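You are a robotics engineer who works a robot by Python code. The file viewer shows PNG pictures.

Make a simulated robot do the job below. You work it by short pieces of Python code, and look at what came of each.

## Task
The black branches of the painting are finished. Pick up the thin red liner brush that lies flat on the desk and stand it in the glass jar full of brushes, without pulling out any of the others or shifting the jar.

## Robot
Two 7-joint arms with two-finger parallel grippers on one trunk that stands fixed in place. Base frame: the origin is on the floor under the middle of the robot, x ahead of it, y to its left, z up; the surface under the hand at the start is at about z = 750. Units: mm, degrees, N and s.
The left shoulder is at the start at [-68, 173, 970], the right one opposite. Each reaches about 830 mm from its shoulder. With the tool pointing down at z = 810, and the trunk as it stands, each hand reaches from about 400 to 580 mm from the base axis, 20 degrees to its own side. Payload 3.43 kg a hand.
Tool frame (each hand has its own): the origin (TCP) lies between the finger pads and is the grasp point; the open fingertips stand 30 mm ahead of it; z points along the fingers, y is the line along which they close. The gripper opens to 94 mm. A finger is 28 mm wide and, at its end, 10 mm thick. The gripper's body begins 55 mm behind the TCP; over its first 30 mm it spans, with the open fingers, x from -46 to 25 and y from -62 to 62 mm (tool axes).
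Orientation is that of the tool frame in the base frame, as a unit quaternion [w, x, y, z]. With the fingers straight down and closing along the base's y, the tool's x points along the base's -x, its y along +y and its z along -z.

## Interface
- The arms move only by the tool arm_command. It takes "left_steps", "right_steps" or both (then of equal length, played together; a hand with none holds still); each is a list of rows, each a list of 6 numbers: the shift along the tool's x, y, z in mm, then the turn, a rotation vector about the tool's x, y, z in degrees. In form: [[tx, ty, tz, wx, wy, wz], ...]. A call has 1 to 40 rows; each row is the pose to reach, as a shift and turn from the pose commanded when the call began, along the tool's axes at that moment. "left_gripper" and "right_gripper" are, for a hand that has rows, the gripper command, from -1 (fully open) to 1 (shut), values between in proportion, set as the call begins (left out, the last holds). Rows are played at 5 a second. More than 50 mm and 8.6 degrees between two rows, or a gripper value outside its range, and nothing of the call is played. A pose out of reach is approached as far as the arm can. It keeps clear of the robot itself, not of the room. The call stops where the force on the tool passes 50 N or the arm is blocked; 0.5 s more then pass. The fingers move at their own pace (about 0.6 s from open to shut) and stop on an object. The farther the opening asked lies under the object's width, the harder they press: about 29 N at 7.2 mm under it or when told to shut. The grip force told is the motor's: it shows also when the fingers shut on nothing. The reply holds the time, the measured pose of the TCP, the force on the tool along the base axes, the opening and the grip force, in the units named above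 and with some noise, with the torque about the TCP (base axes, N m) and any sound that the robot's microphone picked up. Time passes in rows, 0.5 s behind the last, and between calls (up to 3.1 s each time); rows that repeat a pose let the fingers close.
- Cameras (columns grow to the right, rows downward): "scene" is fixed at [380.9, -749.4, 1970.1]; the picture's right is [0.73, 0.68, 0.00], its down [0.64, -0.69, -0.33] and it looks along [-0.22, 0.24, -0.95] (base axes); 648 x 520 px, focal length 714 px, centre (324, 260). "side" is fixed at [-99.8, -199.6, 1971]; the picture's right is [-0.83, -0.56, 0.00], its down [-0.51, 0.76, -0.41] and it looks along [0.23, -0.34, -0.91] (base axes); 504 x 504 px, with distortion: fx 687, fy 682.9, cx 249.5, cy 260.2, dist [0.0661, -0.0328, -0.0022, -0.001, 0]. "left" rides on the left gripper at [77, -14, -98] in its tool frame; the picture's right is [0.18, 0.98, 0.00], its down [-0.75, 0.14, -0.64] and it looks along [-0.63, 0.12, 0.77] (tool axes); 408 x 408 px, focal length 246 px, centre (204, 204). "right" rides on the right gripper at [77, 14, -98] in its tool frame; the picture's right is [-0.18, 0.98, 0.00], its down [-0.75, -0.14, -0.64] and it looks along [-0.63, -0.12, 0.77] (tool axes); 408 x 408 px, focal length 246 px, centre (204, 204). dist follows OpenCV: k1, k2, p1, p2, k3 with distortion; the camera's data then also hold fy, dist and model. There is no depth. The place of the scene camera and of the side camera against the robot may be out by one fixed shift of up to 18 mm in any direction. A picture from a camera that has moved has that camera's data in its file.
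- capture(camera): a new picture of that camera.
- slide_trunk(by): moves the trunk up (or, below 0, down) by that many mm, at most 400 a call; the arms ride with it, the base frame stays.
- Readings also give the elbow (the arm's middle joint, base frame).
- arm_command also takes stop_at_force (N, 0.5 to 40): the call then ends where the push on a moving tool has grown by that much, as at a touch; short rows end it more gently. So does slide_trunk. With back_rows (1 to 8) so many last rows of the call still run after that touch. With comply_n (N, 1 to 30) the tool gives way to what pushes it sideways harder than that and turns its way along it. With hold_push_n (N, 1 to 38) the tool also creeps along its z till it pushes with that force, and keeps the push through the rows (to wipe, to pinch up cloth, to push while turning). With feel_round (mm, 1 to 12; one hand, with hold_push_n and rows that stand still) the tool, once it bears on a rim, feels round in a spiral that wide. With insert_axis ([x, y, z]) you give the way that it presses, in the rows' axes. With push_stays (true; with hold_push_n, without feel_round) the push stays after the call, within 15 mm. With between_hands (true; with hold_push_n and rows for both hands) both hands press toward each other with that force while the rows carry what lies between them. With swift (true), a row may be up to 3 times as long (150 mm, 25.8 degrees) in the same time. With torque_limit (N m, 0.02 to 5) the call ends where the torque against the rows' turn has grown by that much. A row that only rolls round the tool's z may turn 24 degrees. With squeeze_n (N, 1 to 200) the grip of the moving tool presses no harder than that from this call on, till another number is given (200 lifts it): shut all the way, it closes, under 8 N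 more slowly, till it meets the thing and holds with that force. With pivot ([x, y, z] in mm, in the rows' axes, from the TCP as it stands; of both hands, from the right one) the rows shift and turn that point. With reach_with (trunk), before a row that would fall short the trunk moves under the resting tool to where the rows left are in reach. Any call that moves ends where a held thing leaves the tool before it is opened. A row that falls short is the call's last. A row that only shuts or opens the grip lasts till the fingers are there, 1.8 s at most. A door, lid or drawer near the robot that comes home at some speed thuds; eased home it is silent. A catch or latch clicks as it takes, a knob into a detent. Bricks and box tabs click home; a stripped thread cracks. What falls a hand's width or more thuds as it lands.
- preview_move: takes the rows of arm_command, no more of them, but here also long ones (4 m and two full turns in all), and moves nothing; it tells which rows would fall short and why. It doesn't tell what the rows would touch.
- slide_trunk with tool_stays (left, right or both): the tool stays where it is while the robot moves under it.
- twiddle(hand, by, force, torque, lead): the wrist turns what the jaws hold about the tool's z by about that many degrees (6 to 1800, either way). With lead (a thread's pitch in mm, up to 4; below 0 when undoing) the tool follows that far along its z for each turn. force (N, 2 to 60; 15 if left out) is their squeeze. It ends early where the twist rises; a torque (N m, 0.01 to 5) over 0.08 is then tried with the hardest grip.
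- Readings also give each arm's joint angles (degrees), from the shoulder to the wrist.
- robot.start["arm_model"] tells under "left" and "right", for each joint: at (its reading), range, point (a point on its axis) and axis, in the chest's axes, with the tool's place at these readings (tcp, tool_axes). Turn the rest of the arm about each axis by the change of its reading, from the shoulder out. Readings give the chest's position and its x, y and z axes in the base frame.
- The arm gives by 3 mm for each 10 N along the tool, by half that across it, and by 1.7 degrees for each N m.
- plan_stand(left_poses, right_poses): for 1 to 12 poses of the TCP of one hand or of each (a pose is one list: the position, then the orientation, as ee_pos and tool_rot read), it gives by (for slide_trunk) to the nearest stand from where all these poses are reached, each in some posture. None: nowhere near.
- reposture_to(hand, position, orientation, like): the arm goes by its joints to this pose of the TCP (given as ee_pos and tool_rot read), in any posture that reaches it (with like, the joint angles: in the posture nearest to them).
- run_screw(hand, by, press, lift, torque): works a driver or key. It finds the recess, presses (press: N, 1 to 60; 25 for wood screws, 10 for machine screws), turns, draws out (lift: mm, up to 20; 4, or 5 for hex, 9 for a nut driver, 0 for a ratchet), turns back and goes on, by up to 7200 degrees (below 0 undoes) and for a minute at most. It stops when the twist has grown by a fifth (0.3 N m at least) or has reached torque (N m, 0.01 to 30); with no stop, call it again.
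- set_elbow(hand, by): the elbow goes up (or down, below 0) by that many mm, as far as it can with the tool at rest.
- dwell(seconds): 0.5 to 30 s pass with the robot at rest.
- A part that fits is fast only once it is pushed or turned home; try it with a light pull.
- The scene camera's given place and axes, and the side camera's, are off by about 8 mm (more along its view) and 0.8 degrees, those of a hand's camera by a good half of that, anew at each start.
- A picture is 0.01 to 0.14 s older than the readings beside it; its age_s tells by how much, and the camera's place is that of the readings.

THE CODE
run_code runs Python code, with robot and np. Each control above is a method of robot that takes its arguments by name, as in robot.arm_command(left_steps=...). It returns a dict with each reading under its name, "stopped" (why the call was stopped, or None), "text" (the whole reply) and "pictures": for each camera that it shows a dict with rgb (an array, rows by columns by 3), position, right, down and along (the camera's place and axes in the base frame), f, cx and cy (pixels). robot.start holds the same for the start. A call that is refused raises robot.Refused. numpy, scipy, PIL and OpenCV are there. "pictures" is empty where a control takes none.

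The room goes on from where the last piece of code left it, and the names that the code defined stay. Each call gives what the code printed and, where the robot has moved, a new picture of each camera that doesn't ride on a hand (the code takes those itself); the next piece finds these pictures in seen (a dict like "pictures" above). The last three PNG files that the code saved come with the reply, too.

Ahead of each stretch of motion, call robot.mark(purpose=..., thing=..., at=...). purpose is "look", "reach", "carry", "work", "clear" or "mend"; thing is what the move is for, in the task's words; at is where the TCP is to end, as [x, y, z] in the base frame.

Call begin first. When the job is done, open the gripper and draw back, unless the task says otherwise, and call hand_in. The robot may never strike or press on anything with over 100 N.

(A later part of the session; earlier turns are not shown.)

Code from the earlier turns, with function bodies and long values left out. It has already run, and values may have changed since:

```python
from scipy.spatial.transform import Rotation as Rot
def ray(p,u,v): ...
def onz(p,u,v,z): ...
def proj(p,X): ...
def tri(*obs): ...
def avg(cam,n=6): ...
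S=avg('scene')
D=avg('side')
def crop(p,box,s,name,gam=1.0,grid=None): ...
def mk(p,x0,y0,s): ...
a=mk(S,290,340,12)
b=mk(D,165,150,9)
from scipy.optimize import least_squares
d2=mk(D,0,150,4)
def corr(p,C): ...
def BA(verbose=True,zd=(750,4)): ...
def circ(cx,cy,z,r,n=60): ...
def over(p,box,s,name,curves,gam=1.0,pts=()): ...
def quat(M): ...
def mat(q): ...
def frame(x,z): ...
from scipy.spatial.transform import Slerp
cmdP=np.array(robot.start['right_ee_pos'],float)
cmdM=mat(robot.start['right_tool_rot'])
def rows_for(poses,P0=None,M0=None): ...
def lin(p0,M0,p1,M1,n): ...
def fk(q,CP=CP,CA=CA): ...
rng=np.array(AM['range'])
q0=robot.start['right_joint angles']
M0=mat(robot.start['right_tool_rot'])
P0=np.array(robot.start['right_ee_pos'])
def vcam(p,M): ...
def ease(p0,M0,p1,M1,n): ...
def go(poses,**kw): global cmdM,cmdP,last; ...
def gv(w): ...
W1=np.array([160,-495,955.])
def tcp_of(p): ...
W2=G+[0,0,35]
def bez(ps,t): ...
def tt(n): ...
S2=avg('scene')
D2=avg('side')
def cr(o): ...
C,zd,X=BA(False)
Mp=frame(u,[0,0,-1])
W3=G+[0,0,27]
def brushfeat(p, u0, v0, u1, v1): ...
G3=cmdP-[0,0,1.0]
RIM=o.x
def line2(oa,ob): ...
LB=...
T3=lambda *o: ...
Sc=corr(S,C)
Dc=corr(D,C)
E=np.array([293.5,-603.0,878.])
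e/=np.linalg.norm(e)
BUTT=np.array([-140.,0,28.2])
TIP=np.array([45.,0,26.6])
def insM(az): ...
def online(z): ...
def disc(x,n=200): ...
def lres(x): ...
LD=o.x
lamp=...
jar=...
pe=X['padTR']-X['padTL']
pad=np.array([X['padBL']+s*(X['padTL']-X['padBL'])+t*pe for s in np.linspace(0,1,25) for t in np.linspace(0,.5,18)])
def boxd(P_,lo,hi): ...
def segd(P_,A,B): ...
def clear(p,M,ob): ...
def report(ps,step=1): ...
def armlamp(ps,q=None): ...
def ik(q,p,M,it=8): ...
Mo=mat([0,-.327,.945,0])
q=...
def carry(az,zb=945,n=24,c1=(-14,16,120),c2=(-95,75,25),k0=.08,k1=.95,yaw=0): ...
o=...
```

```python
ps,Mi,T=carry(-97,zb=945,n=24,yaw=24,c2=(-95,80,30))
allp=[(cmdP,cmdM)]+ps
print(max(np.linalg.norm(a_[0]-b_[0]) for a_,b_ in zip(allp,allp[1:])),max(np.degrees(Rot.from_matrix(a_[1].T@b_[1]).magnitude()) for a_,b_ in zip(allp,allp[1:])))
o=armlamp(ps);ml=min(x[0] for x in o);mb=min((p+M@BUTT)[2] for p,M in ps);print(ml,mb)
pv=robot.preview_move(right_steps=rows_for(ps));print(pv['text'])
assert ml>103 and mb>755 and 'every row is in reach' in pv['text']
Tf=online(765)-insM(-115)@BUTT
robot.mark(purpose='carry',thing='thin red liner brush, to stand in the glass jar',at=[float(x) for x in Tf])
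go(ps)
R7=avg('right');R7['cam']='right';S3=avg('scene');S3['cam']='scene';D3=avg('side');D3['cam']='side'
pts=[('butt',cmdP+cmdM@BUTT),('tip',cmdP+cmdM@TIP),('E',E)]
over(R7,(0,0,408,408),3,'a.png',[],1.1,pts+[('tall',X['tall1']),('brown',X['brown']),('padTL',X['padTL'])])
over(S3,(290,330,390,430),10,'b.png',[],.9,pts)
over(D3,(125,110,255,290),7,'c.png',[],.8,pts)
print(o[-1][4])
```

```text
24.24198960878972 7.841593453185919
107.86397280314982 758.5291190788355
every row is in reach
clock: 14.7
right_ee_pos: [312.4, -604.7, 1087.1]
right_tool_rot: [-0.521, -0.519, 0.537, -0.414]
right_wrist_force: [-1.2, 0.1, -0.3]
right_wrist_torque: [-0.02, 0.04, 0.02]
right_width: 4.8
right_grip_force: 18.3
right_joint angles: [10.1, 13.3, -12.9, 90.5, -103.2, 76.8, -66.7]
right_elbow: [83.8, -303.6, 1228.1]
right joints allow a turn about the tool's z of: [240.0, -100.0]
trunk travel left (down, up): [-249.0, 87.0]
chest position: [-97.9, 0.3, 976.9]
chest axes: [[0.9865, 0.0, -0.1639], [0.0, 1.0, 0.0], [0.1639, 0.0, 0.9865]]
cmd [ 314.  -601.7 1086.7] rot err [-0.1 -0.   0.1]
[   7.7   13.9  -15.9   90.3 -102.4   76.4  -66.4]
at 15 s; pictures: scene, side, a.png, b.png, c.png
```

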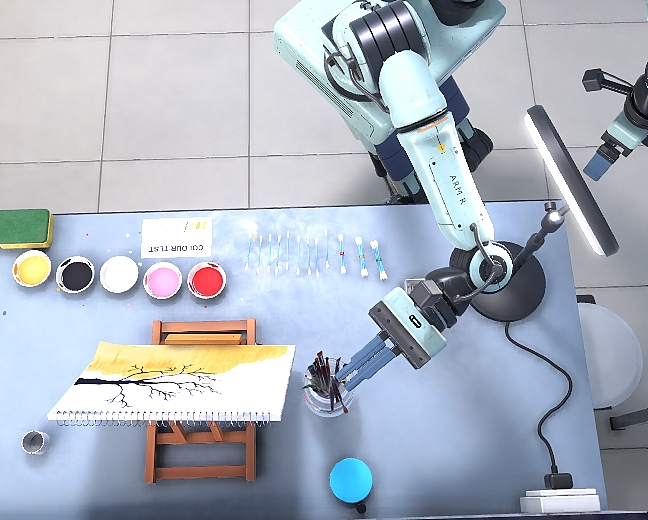

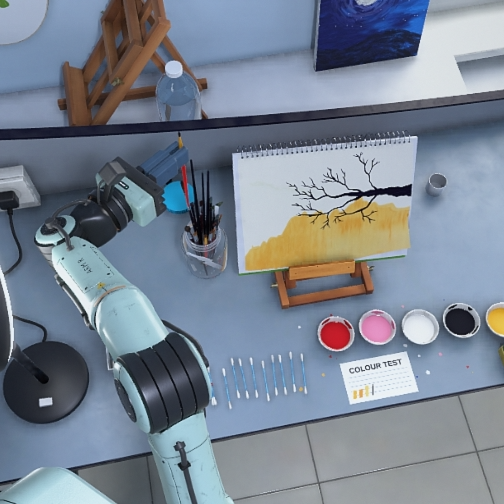

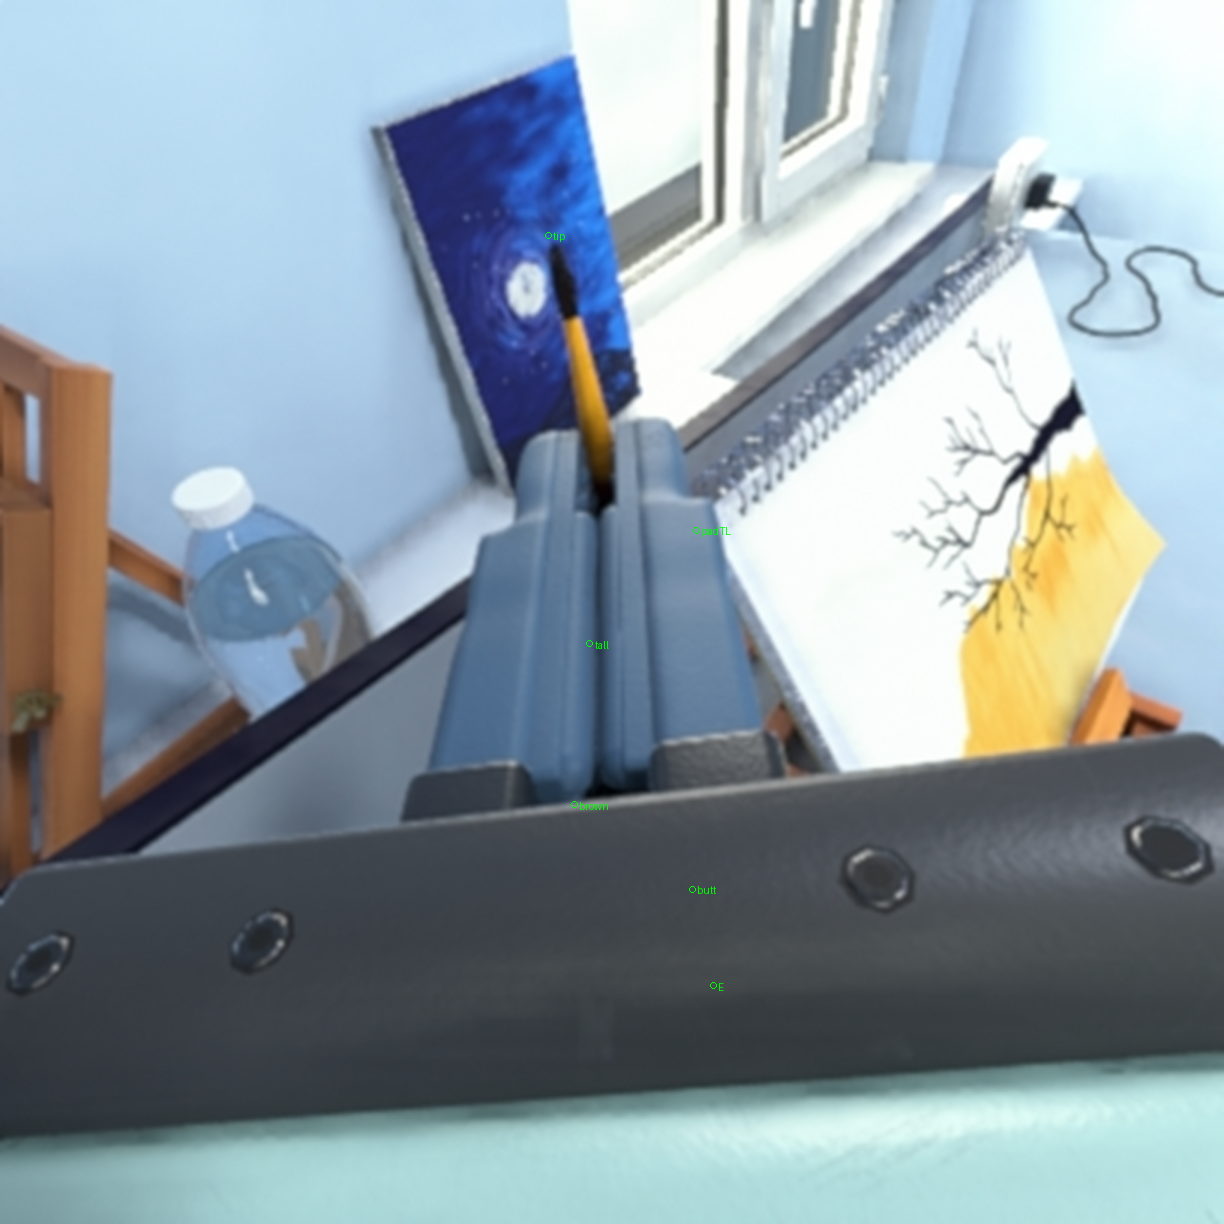

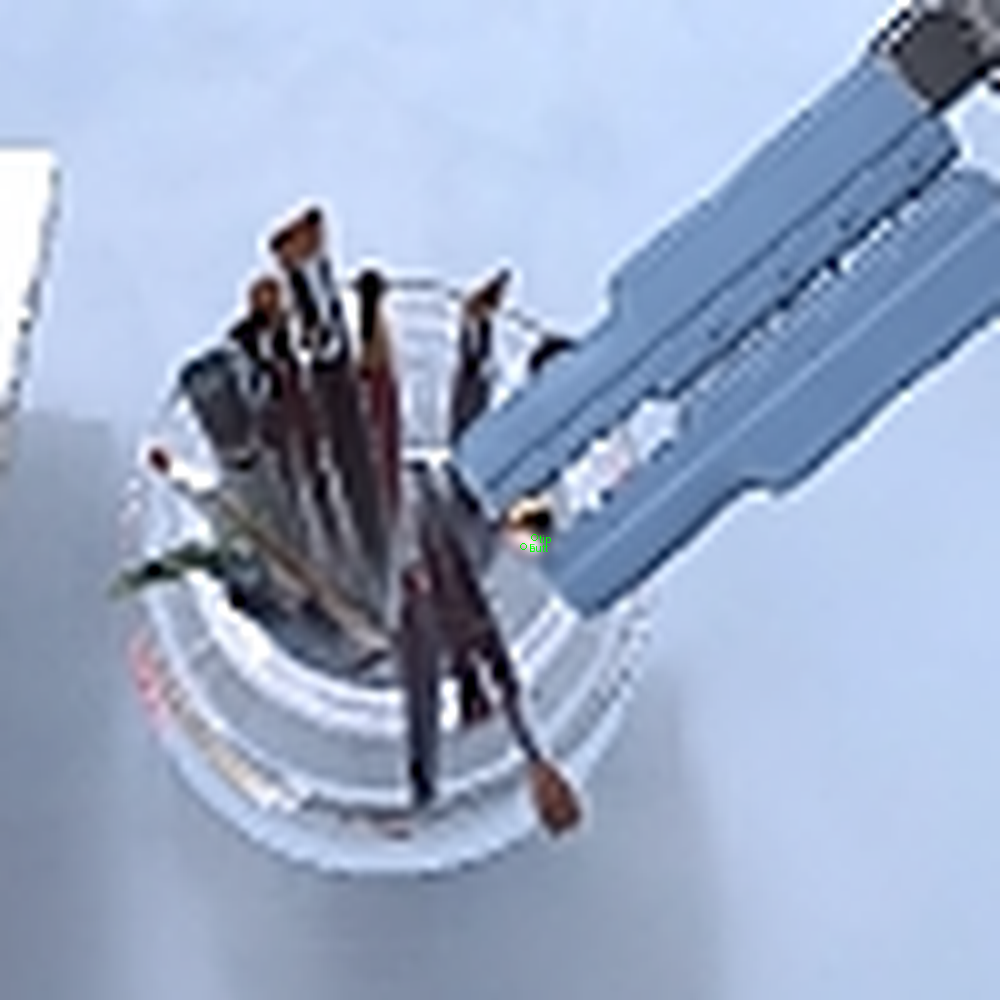

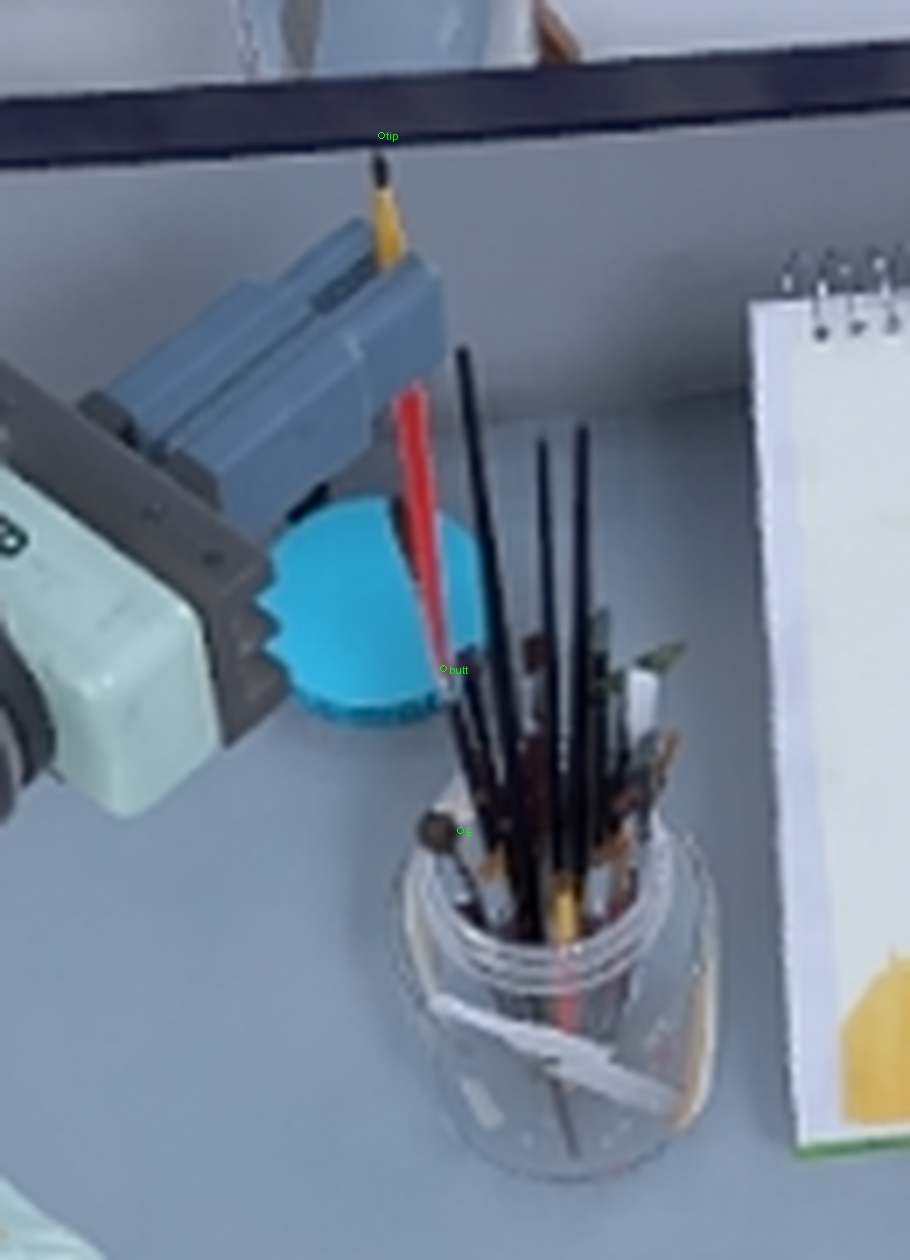

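```python
off=np.array([2.0,-1.3,0])
def ins(zb,az): 
    M=insM(az);return online(zb)+off-M@BUTT,M
pA,MA=ins(886,-106);pB,MB=ins(810,-120);pC,MC=ins(766,-120)
full=lin(cmdP,cmdM,pA,MA,3)+lin(pA,MA,pB,MB,4)+lin(pB,MB,pC,MC,3)
o=armlamp(full);print([round(x[0]) for x in o]);print([round(clear(p,M,jar)) for p,M in full])
assert min(x[0] for x in o[:3])>100
go(ease(cmdP,cmdM,pA,MA,6))
S4=avg('scene');S4['cam']='scene';D4=avg('side');D4['cam']='side';R8=avg('right');R8['cam']='right'
pts=[('butt',cmdP+cmdM@BUTT),('tip',cmdP+cmdM@TIP),('E',E)]
over(R8,(0,0,408,408),2,'a.png',[],1.1,pts+[('tall',X['tall1']),('brown',X['brown']),('padTL',X['padTL'])])
over(S4,(290,330,390,430),10,'b.png',[],.9,[('',E)])
over(D4,(125,110,255,290),7,'c.png',[],.8,pts[:2])
```

```text
[109, 108, 108, 110, 113, 116, 122, 124, 124, 123]
[26, 25, 23, 24, 21, 15, 10, 6, 4, 1]
clock: 16.2
right_ee_pos: [313.5, -598.0, 1027.6]
right_tool_rot: [-0.559, -0.478, 0.568, -0.369]
right_wrist_force: [0.5, 0.4, 0.2]
right_wrist_torque: [0.0, -0.03, -0.02]
right_width: 4.8
right_grip_force: 18.2
right_joint angles: [11.1, 23.6, -13.9, 85.9, -97.8, 83.9, -61.7]
right_elbow: [127.1, -308.4, 1192.4]
right joints allow a turn about the tool's z of: [230.0, -110.0]
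trunk travel left (down, up): [-249.0, 87.0]
chest position: [-97.8, 0.3, 976.9]
chest axes: [[0.9865, 0.0, -0.164], [0.0, 1.0, 0.0], [0.164, 0.0, 0.9865]]
cmd [ 315.5 -596.3 1027.2] rot err [0.2 0.1 0.2]
at 16 s; pictures: scene, side, a.png, b.png, c.png
```

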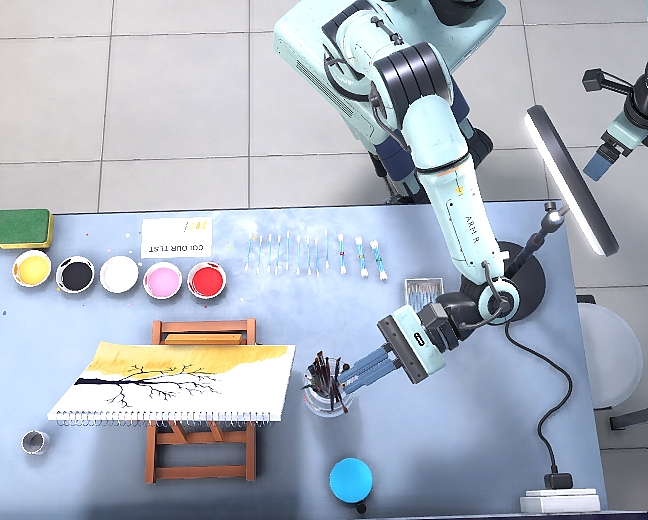

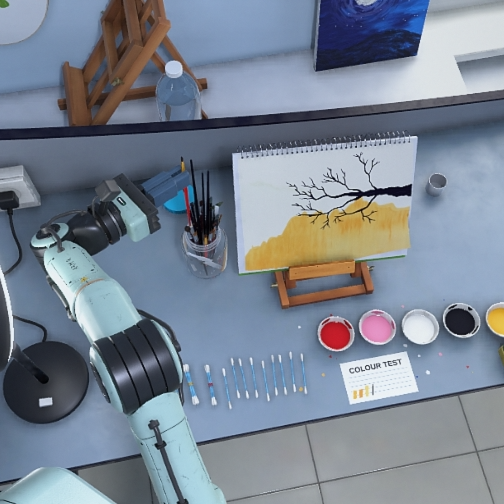

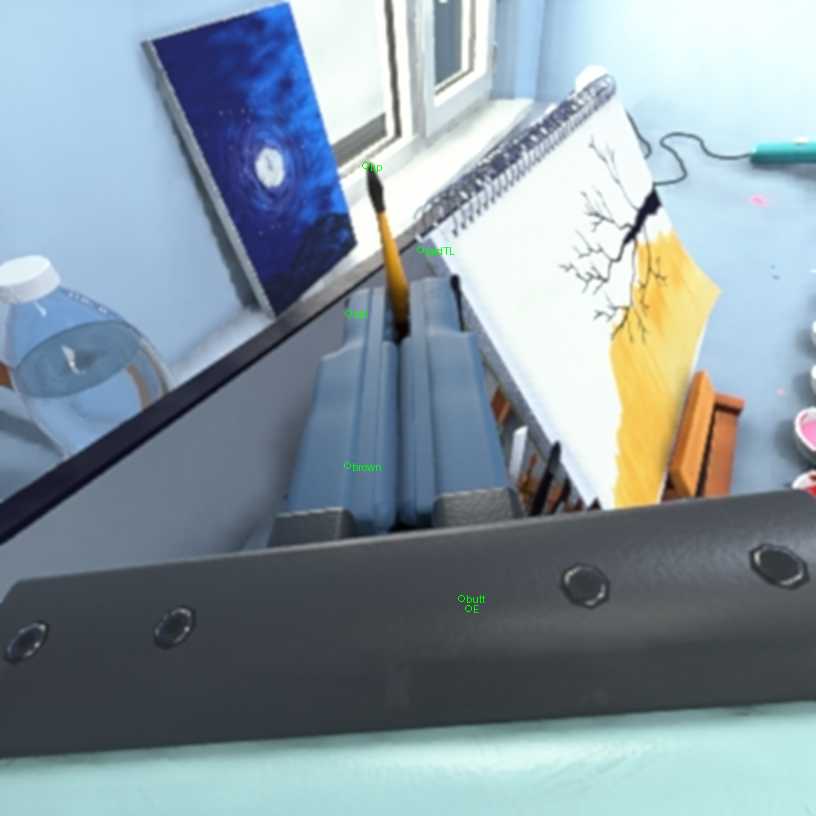

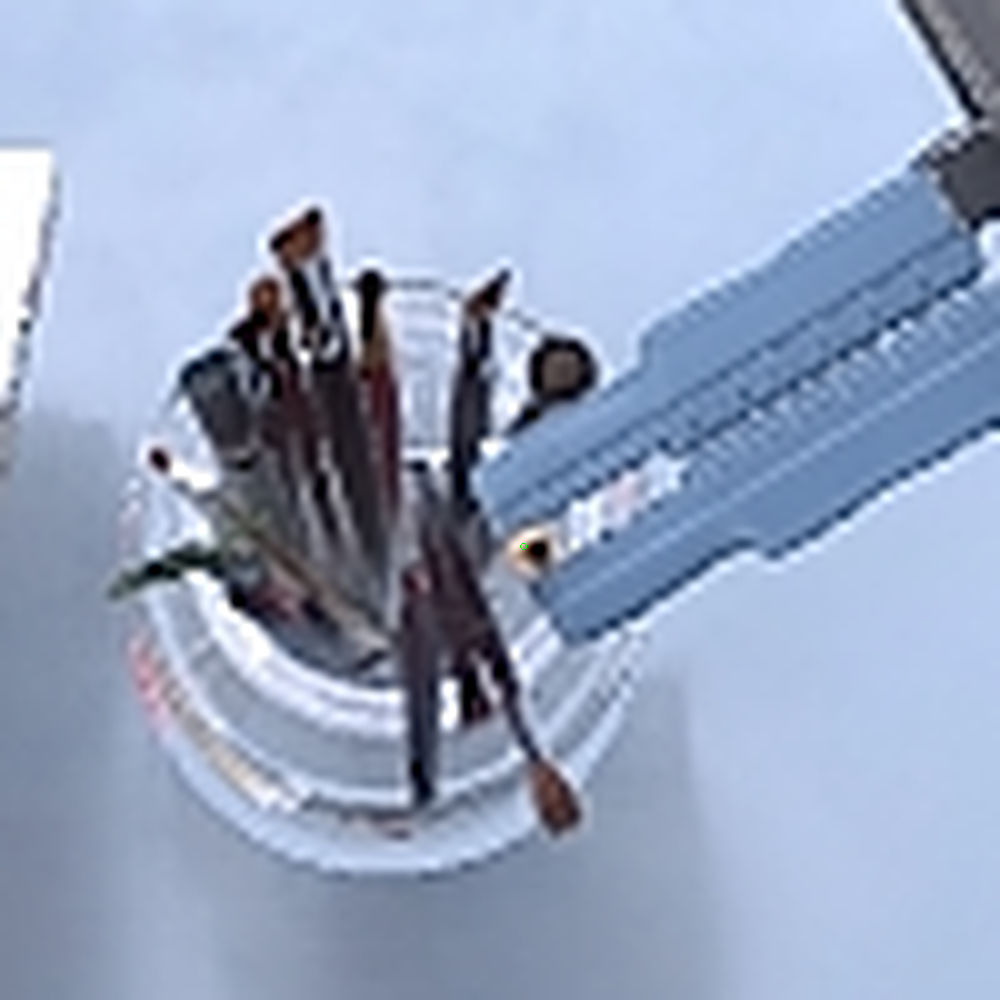

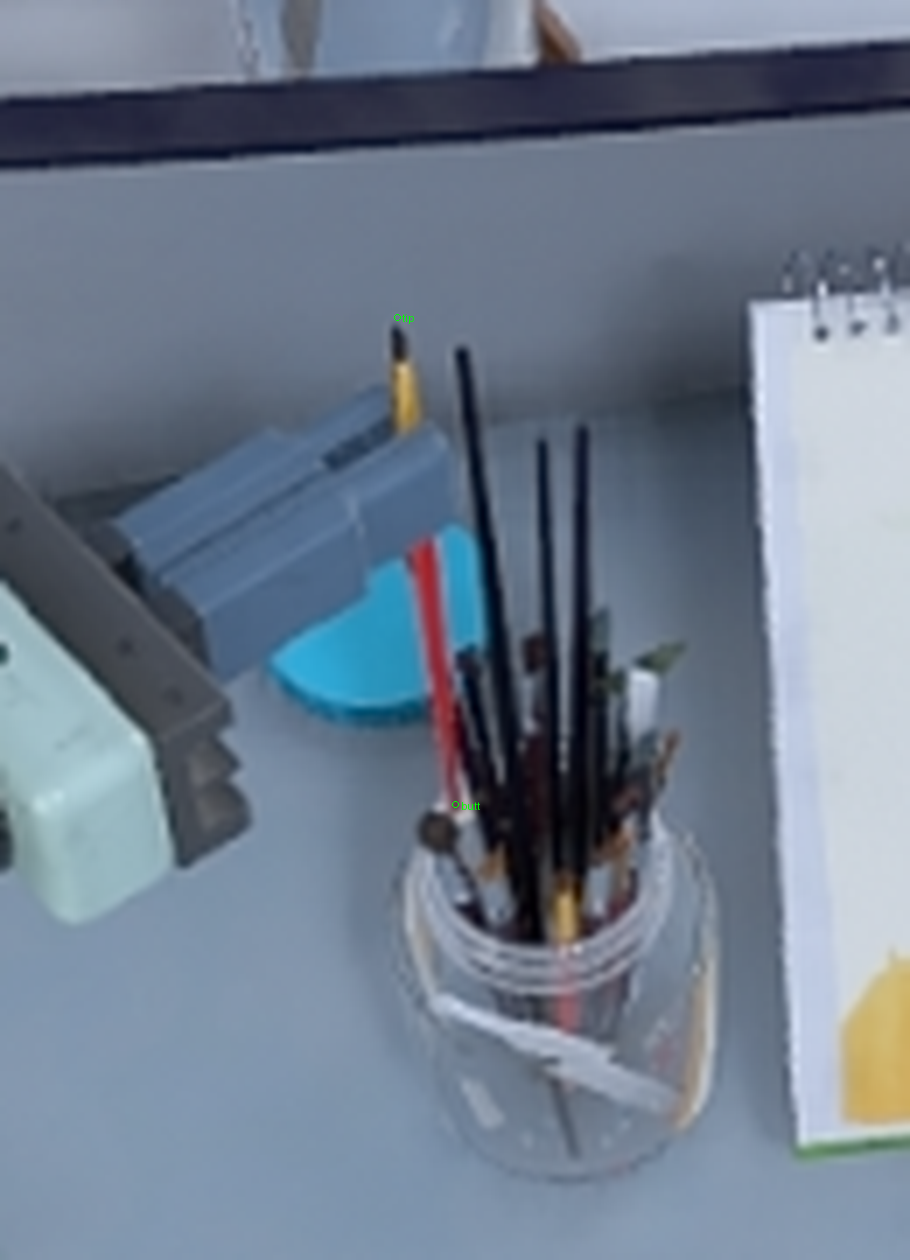

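```python
off=np.array([0.9,-1.3,0]);pB,MB=ins(812,-120)
off=np.array([0.5,-1.3,0]);pC,MC=ins(765,-120)
ps=lin(cmdP,cmdM,pB,MB,15)+lin(pB,MB,pC,MC,10)
go(ps,stop_at_force=2.0)
S5=avg('scene');S5['cam']='scene';D5=avg('side');D5['cam']='side';R9=avg('right');R9['cam']='right'
pts=[('butt',cmdP+cmdM@BUTT),('tip',cmdP+cmdM@TIP)]
over(R9,(0,0,408,408),3,'a.png',[],1.0,pts)
over(S5,(290,330,390,430),10,'b.png',[],.9,[('',E)])
over(D5,(125,140,255,290),8,'c.png',[],.8,pts)
```

```text
clock: 21.7
right_ee_pos: [309.1, -584.1, 905.2]
right_tool_rot: [0.612, 0.404, -0.611, 0.299]
right_wrist_force: [0.3, -0.8, -0.2]
right_wrist_torque: [0.02, 0.01, -0.04]
right_width: 4.8
right_grip_force: 17.8
right_joint angles: [14.7, 43.7, -15.0, 74.3, -86.9, 92.6, -53.0]
right_elbow: [193.2, -313.5, 1100.2]
right joints allow a turn about the tool's z of: [220.0, -110.0]
trunk travel left (down, up): [-249.0, 87.0]
chest position: [-97.9, 0.3, 976.9]
chest axes: [[0.9865, 0.0, -0.1639], [0.0, 1.0, 0.0], [0.1639, 0.0, 0.9865]]
cmd [ 310.4 -583.3  905.3] rot err [ 0.  -0.3  0. ]
at 22 s; pictures: scene, side, a.png, b.png, c.png
```

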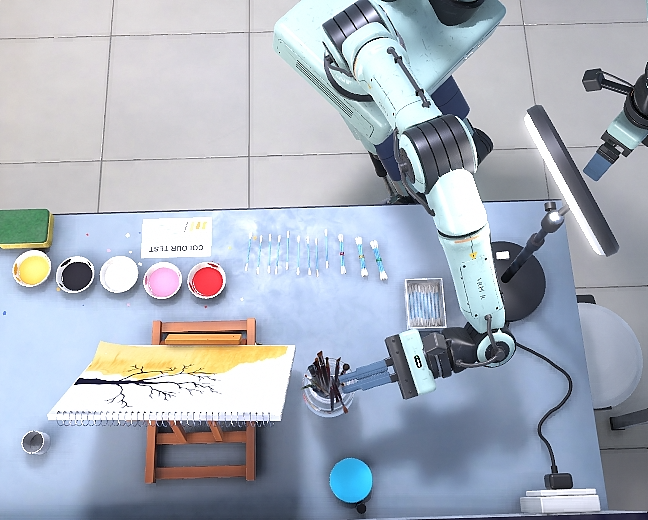

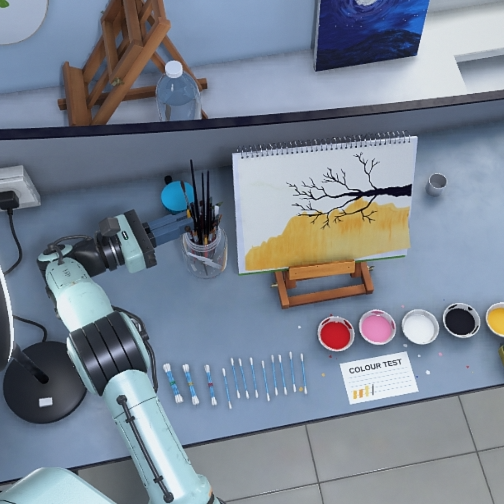

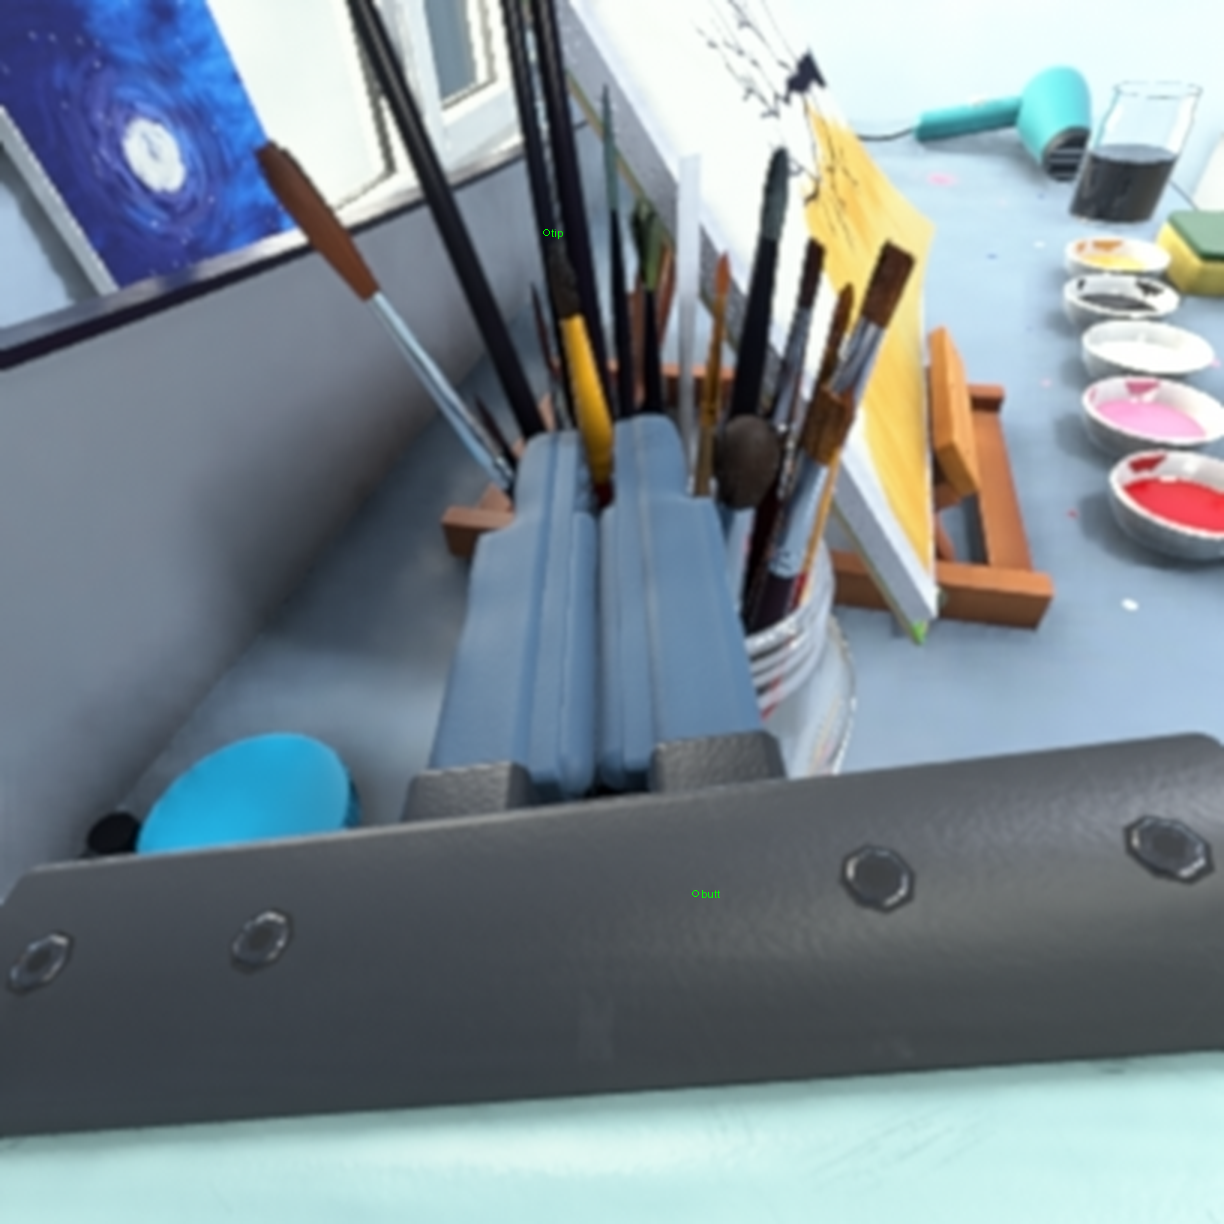

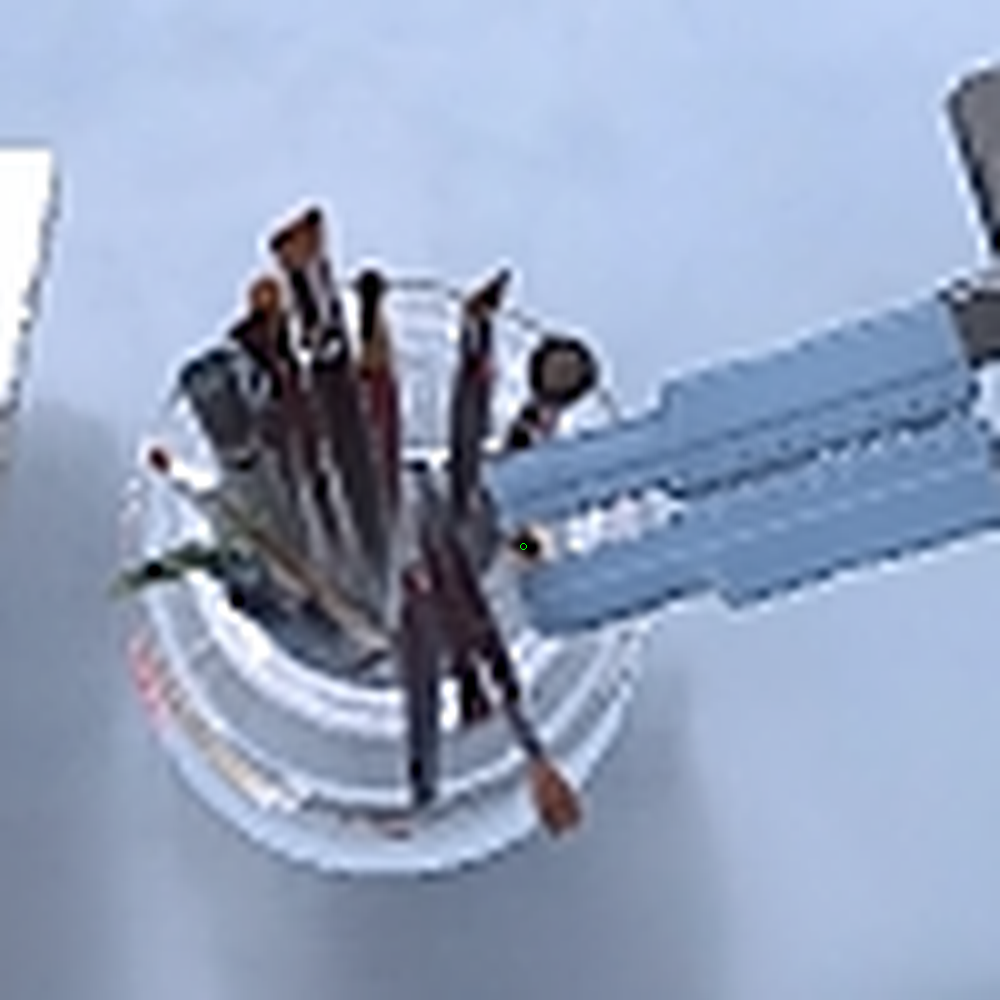

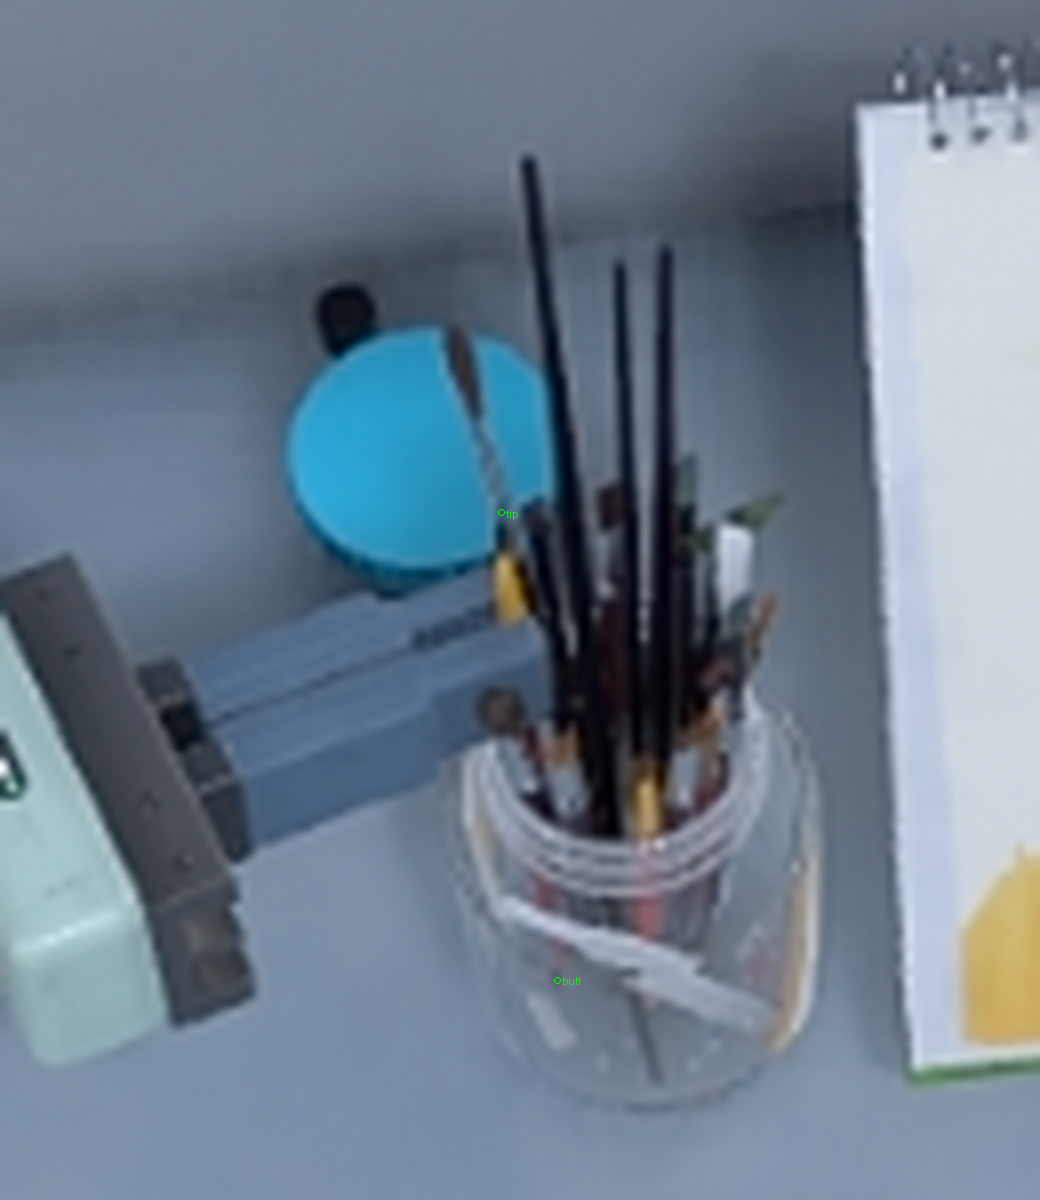

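```python
pEnd=cmdP-55*cmdM[:,2]+[0,0,45]
robot.mark(purpose='clear',thing='thin red liner brush',at=[float(x) for x in pEnd])
pO=cmdP-1.0*cmdM[:,1]
go([(pO,cmdM)]*2,right_gripper=gv(12.8))
S6=avg('scene',4);S6['cam']='scene';D6=avg('side',4);D6['cam']='side';R10=avg('right',4);R10['cam']='right'
crop(R10,(100,40,320,290),5,'a.png')
crop(S6,(290,330,390,430),10,'b.png',.9)
crop(D6,(125,140,255,290),8,'c.png',.8)
```

```text
clock: 22.3
right_ee_pos: [310.2, -584.2, 905.2]
right_tool_rot: [0.612, 0.404, -0.611, 0.299]
right_wrist_force: [-0.1, -0.3, 0.0]
right_wrist_torque: [0.0, -0.05, -0.01]
right_width: 13.1
right_grip_force: 0.1
right_joint angles: [14.8, 43.9, -15.0, 73.8, -86.8, 92.6, -53.2]
right_elbow: [194.4, -311.9, 1102.0]
right joints allow a turn about the tool's z of: [220.0, -110.0]
trunk travel left (down, up): [-249.0, 87.0]
chest position: [-97.9, 0.3, 976.9]
chest axes: [[0.9865, 0.0, -0.1639], [0.0, 1.0, 0.0], [0.1639, 0.0, 0.9865]]
cmd [ 311.2 -583.8  905.2] rot err [ 0.  -0.3  0. ]
at 22 s; pictures: scene, side, a.png, b.png, c.png
```

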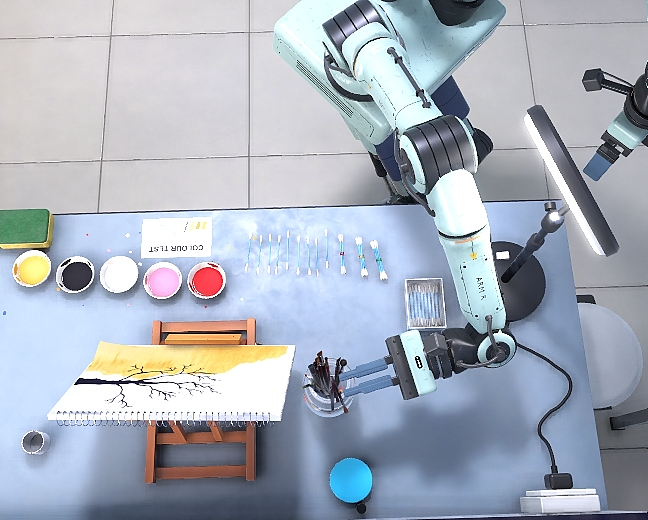

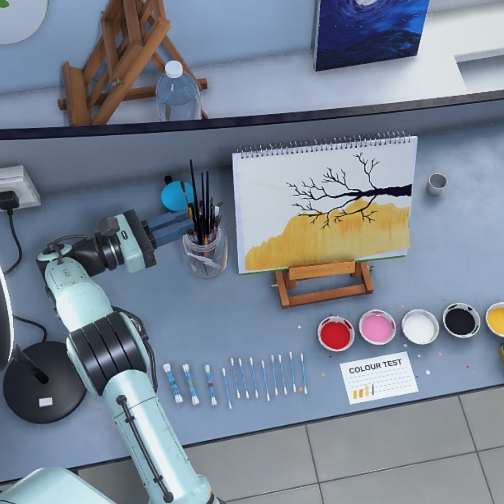

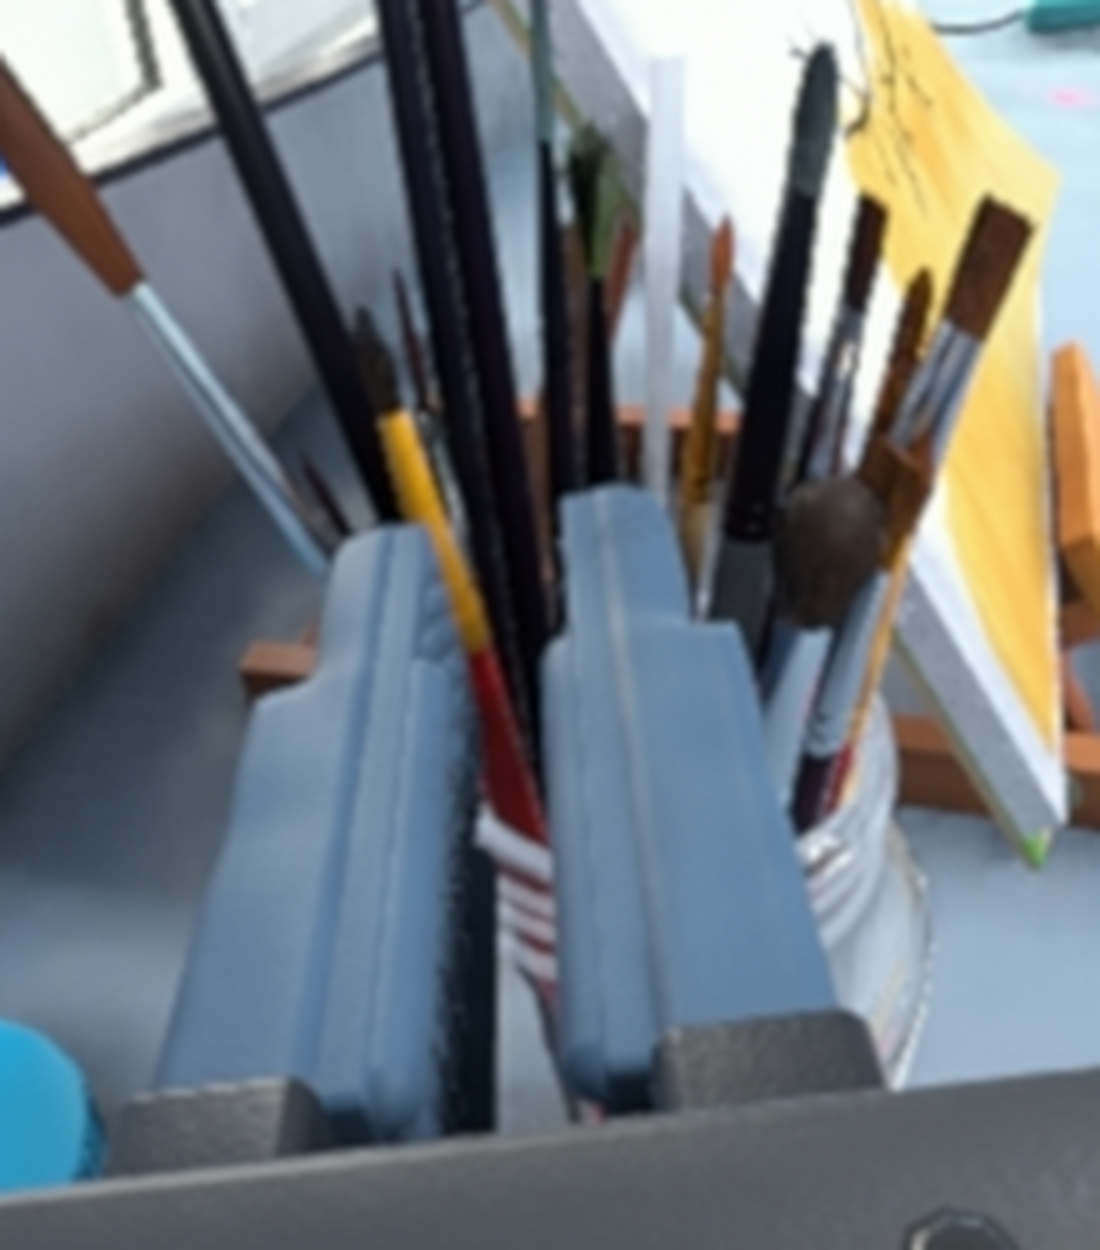

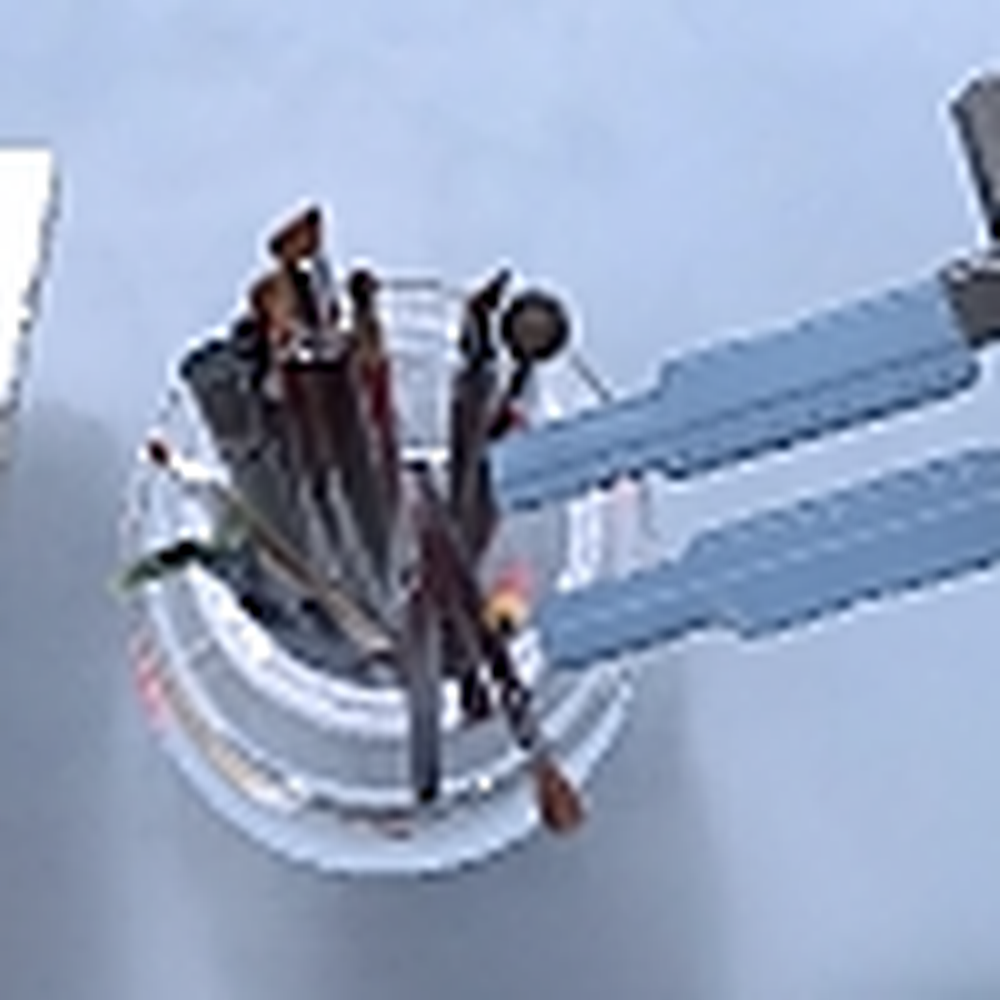

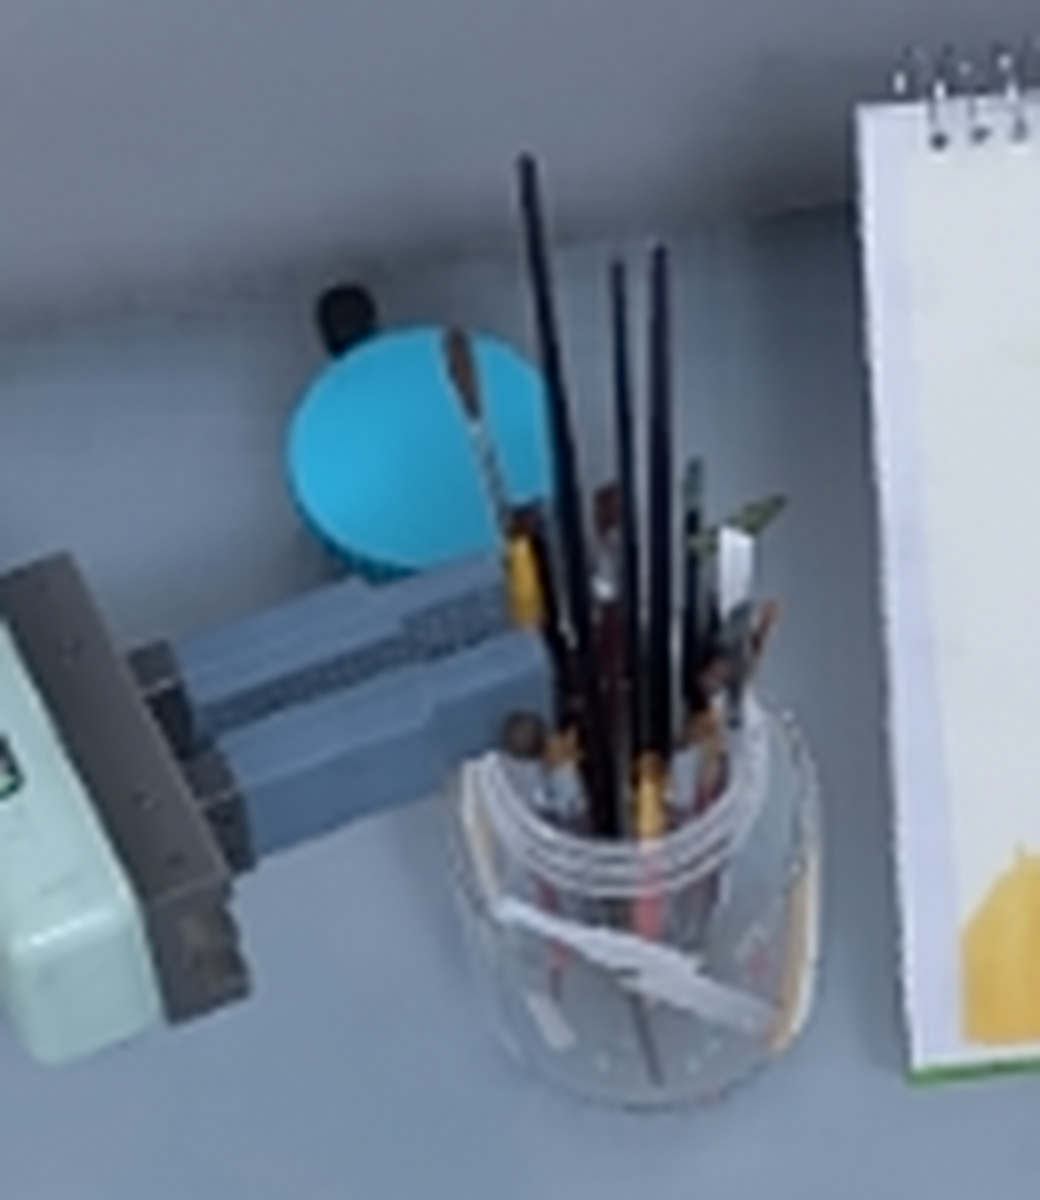

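```python
A_=onz(*cr(d2(300,160)),750);B_=onz(*cr(d2(720,88)),750);print('panel foot',A_,B_,'scene top',onz(Sc,400,518,1050),onz(Sc,400,497,750))
panel=np.array([A_+(B_-A_)*s+[0,0,h] for s in np.linspace(-1,1.5,50) for h in np.linspace(0,400,40)])
def clear_open(p,M,ob): return min(clear(p,M,ob),boxd((ob-p)@M,[-14,-64,-60],[14,64,30]))
p1=cmdP-30*cmdM[:,2]+[0,0,4]
def back(pe,az):
    Me=insM(az);sl=Slerp([0,1],Rot.from_matrix([cmdM,Me]))
    return [(bez([cmdP,p1,pe],t),sl(t*t).as_matrix()) for t in tt(9)]
for pe,az in (([385,-570,935],-100),([400,-575,945],-95),([410,-570,960],-92),([420,-575,960],-90)):
    ps=back(np.array(pe,float),az);o=armlamp(ps)
    print(pe,az,'lamp',[round(x[0]) for x in o],'jar',[round(clear(p,M,jar)) for p,M in ps],'open: jar %.0f panel %.0f'%(clear_open(*ps[-1],jar),clear_open(*ps[-1],panel)))
print([cmdM.T@(p+M@[0,0,30]-cmdP) for p,M in ps[:5]])
```

```text
panel foot [ 584.3 -589.4  750. ] [ 435.1 -744.2  750. ] scene top [ 469.8 -696.1 1050. ] [ 476.5 -656.2  750. ]
[385, -570, 935] -100 lamp [119, 115, 110, 105, 100, 97, 95, 95, 95] jar [1, 2, 8, 17, 29, 40, 45, 48, 51] open: jar 32 panel 86
[400, -575, 945] -95 lamp [119, 115, 110, 105, 100, 97, 96, 97, 98] jar [1, 3, 9, 20, 34, 42, 46, 52, 57] open: jar 36 panel 73
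[410, -570, 960] -92 lamp [119, 115, 110, 104, 98, 95, 93, 93, 94] jar [1, 3, 10, 22, 37, 47, 53, 61, 68] open: jar 43 panel 70
[420, -575, 960] -90 lamp [119, 115, 110, 104, 99, 95, 94, 96, 97] jar [1, 3, 11, 24, 40, 46, 54, 65, 74] open: jar 41 panel 60
[array([ 0.7, -0.3, 26.2]), array([ 2.6, -2.3, 20.2]), array([ 6.6, -7.6, 12.3]), array([ 13.1, -17.4,   3. ]), array([ 22.3, -31.8,  -7.2])]
at 22 s; pictures: none, as the robot has not moved
```

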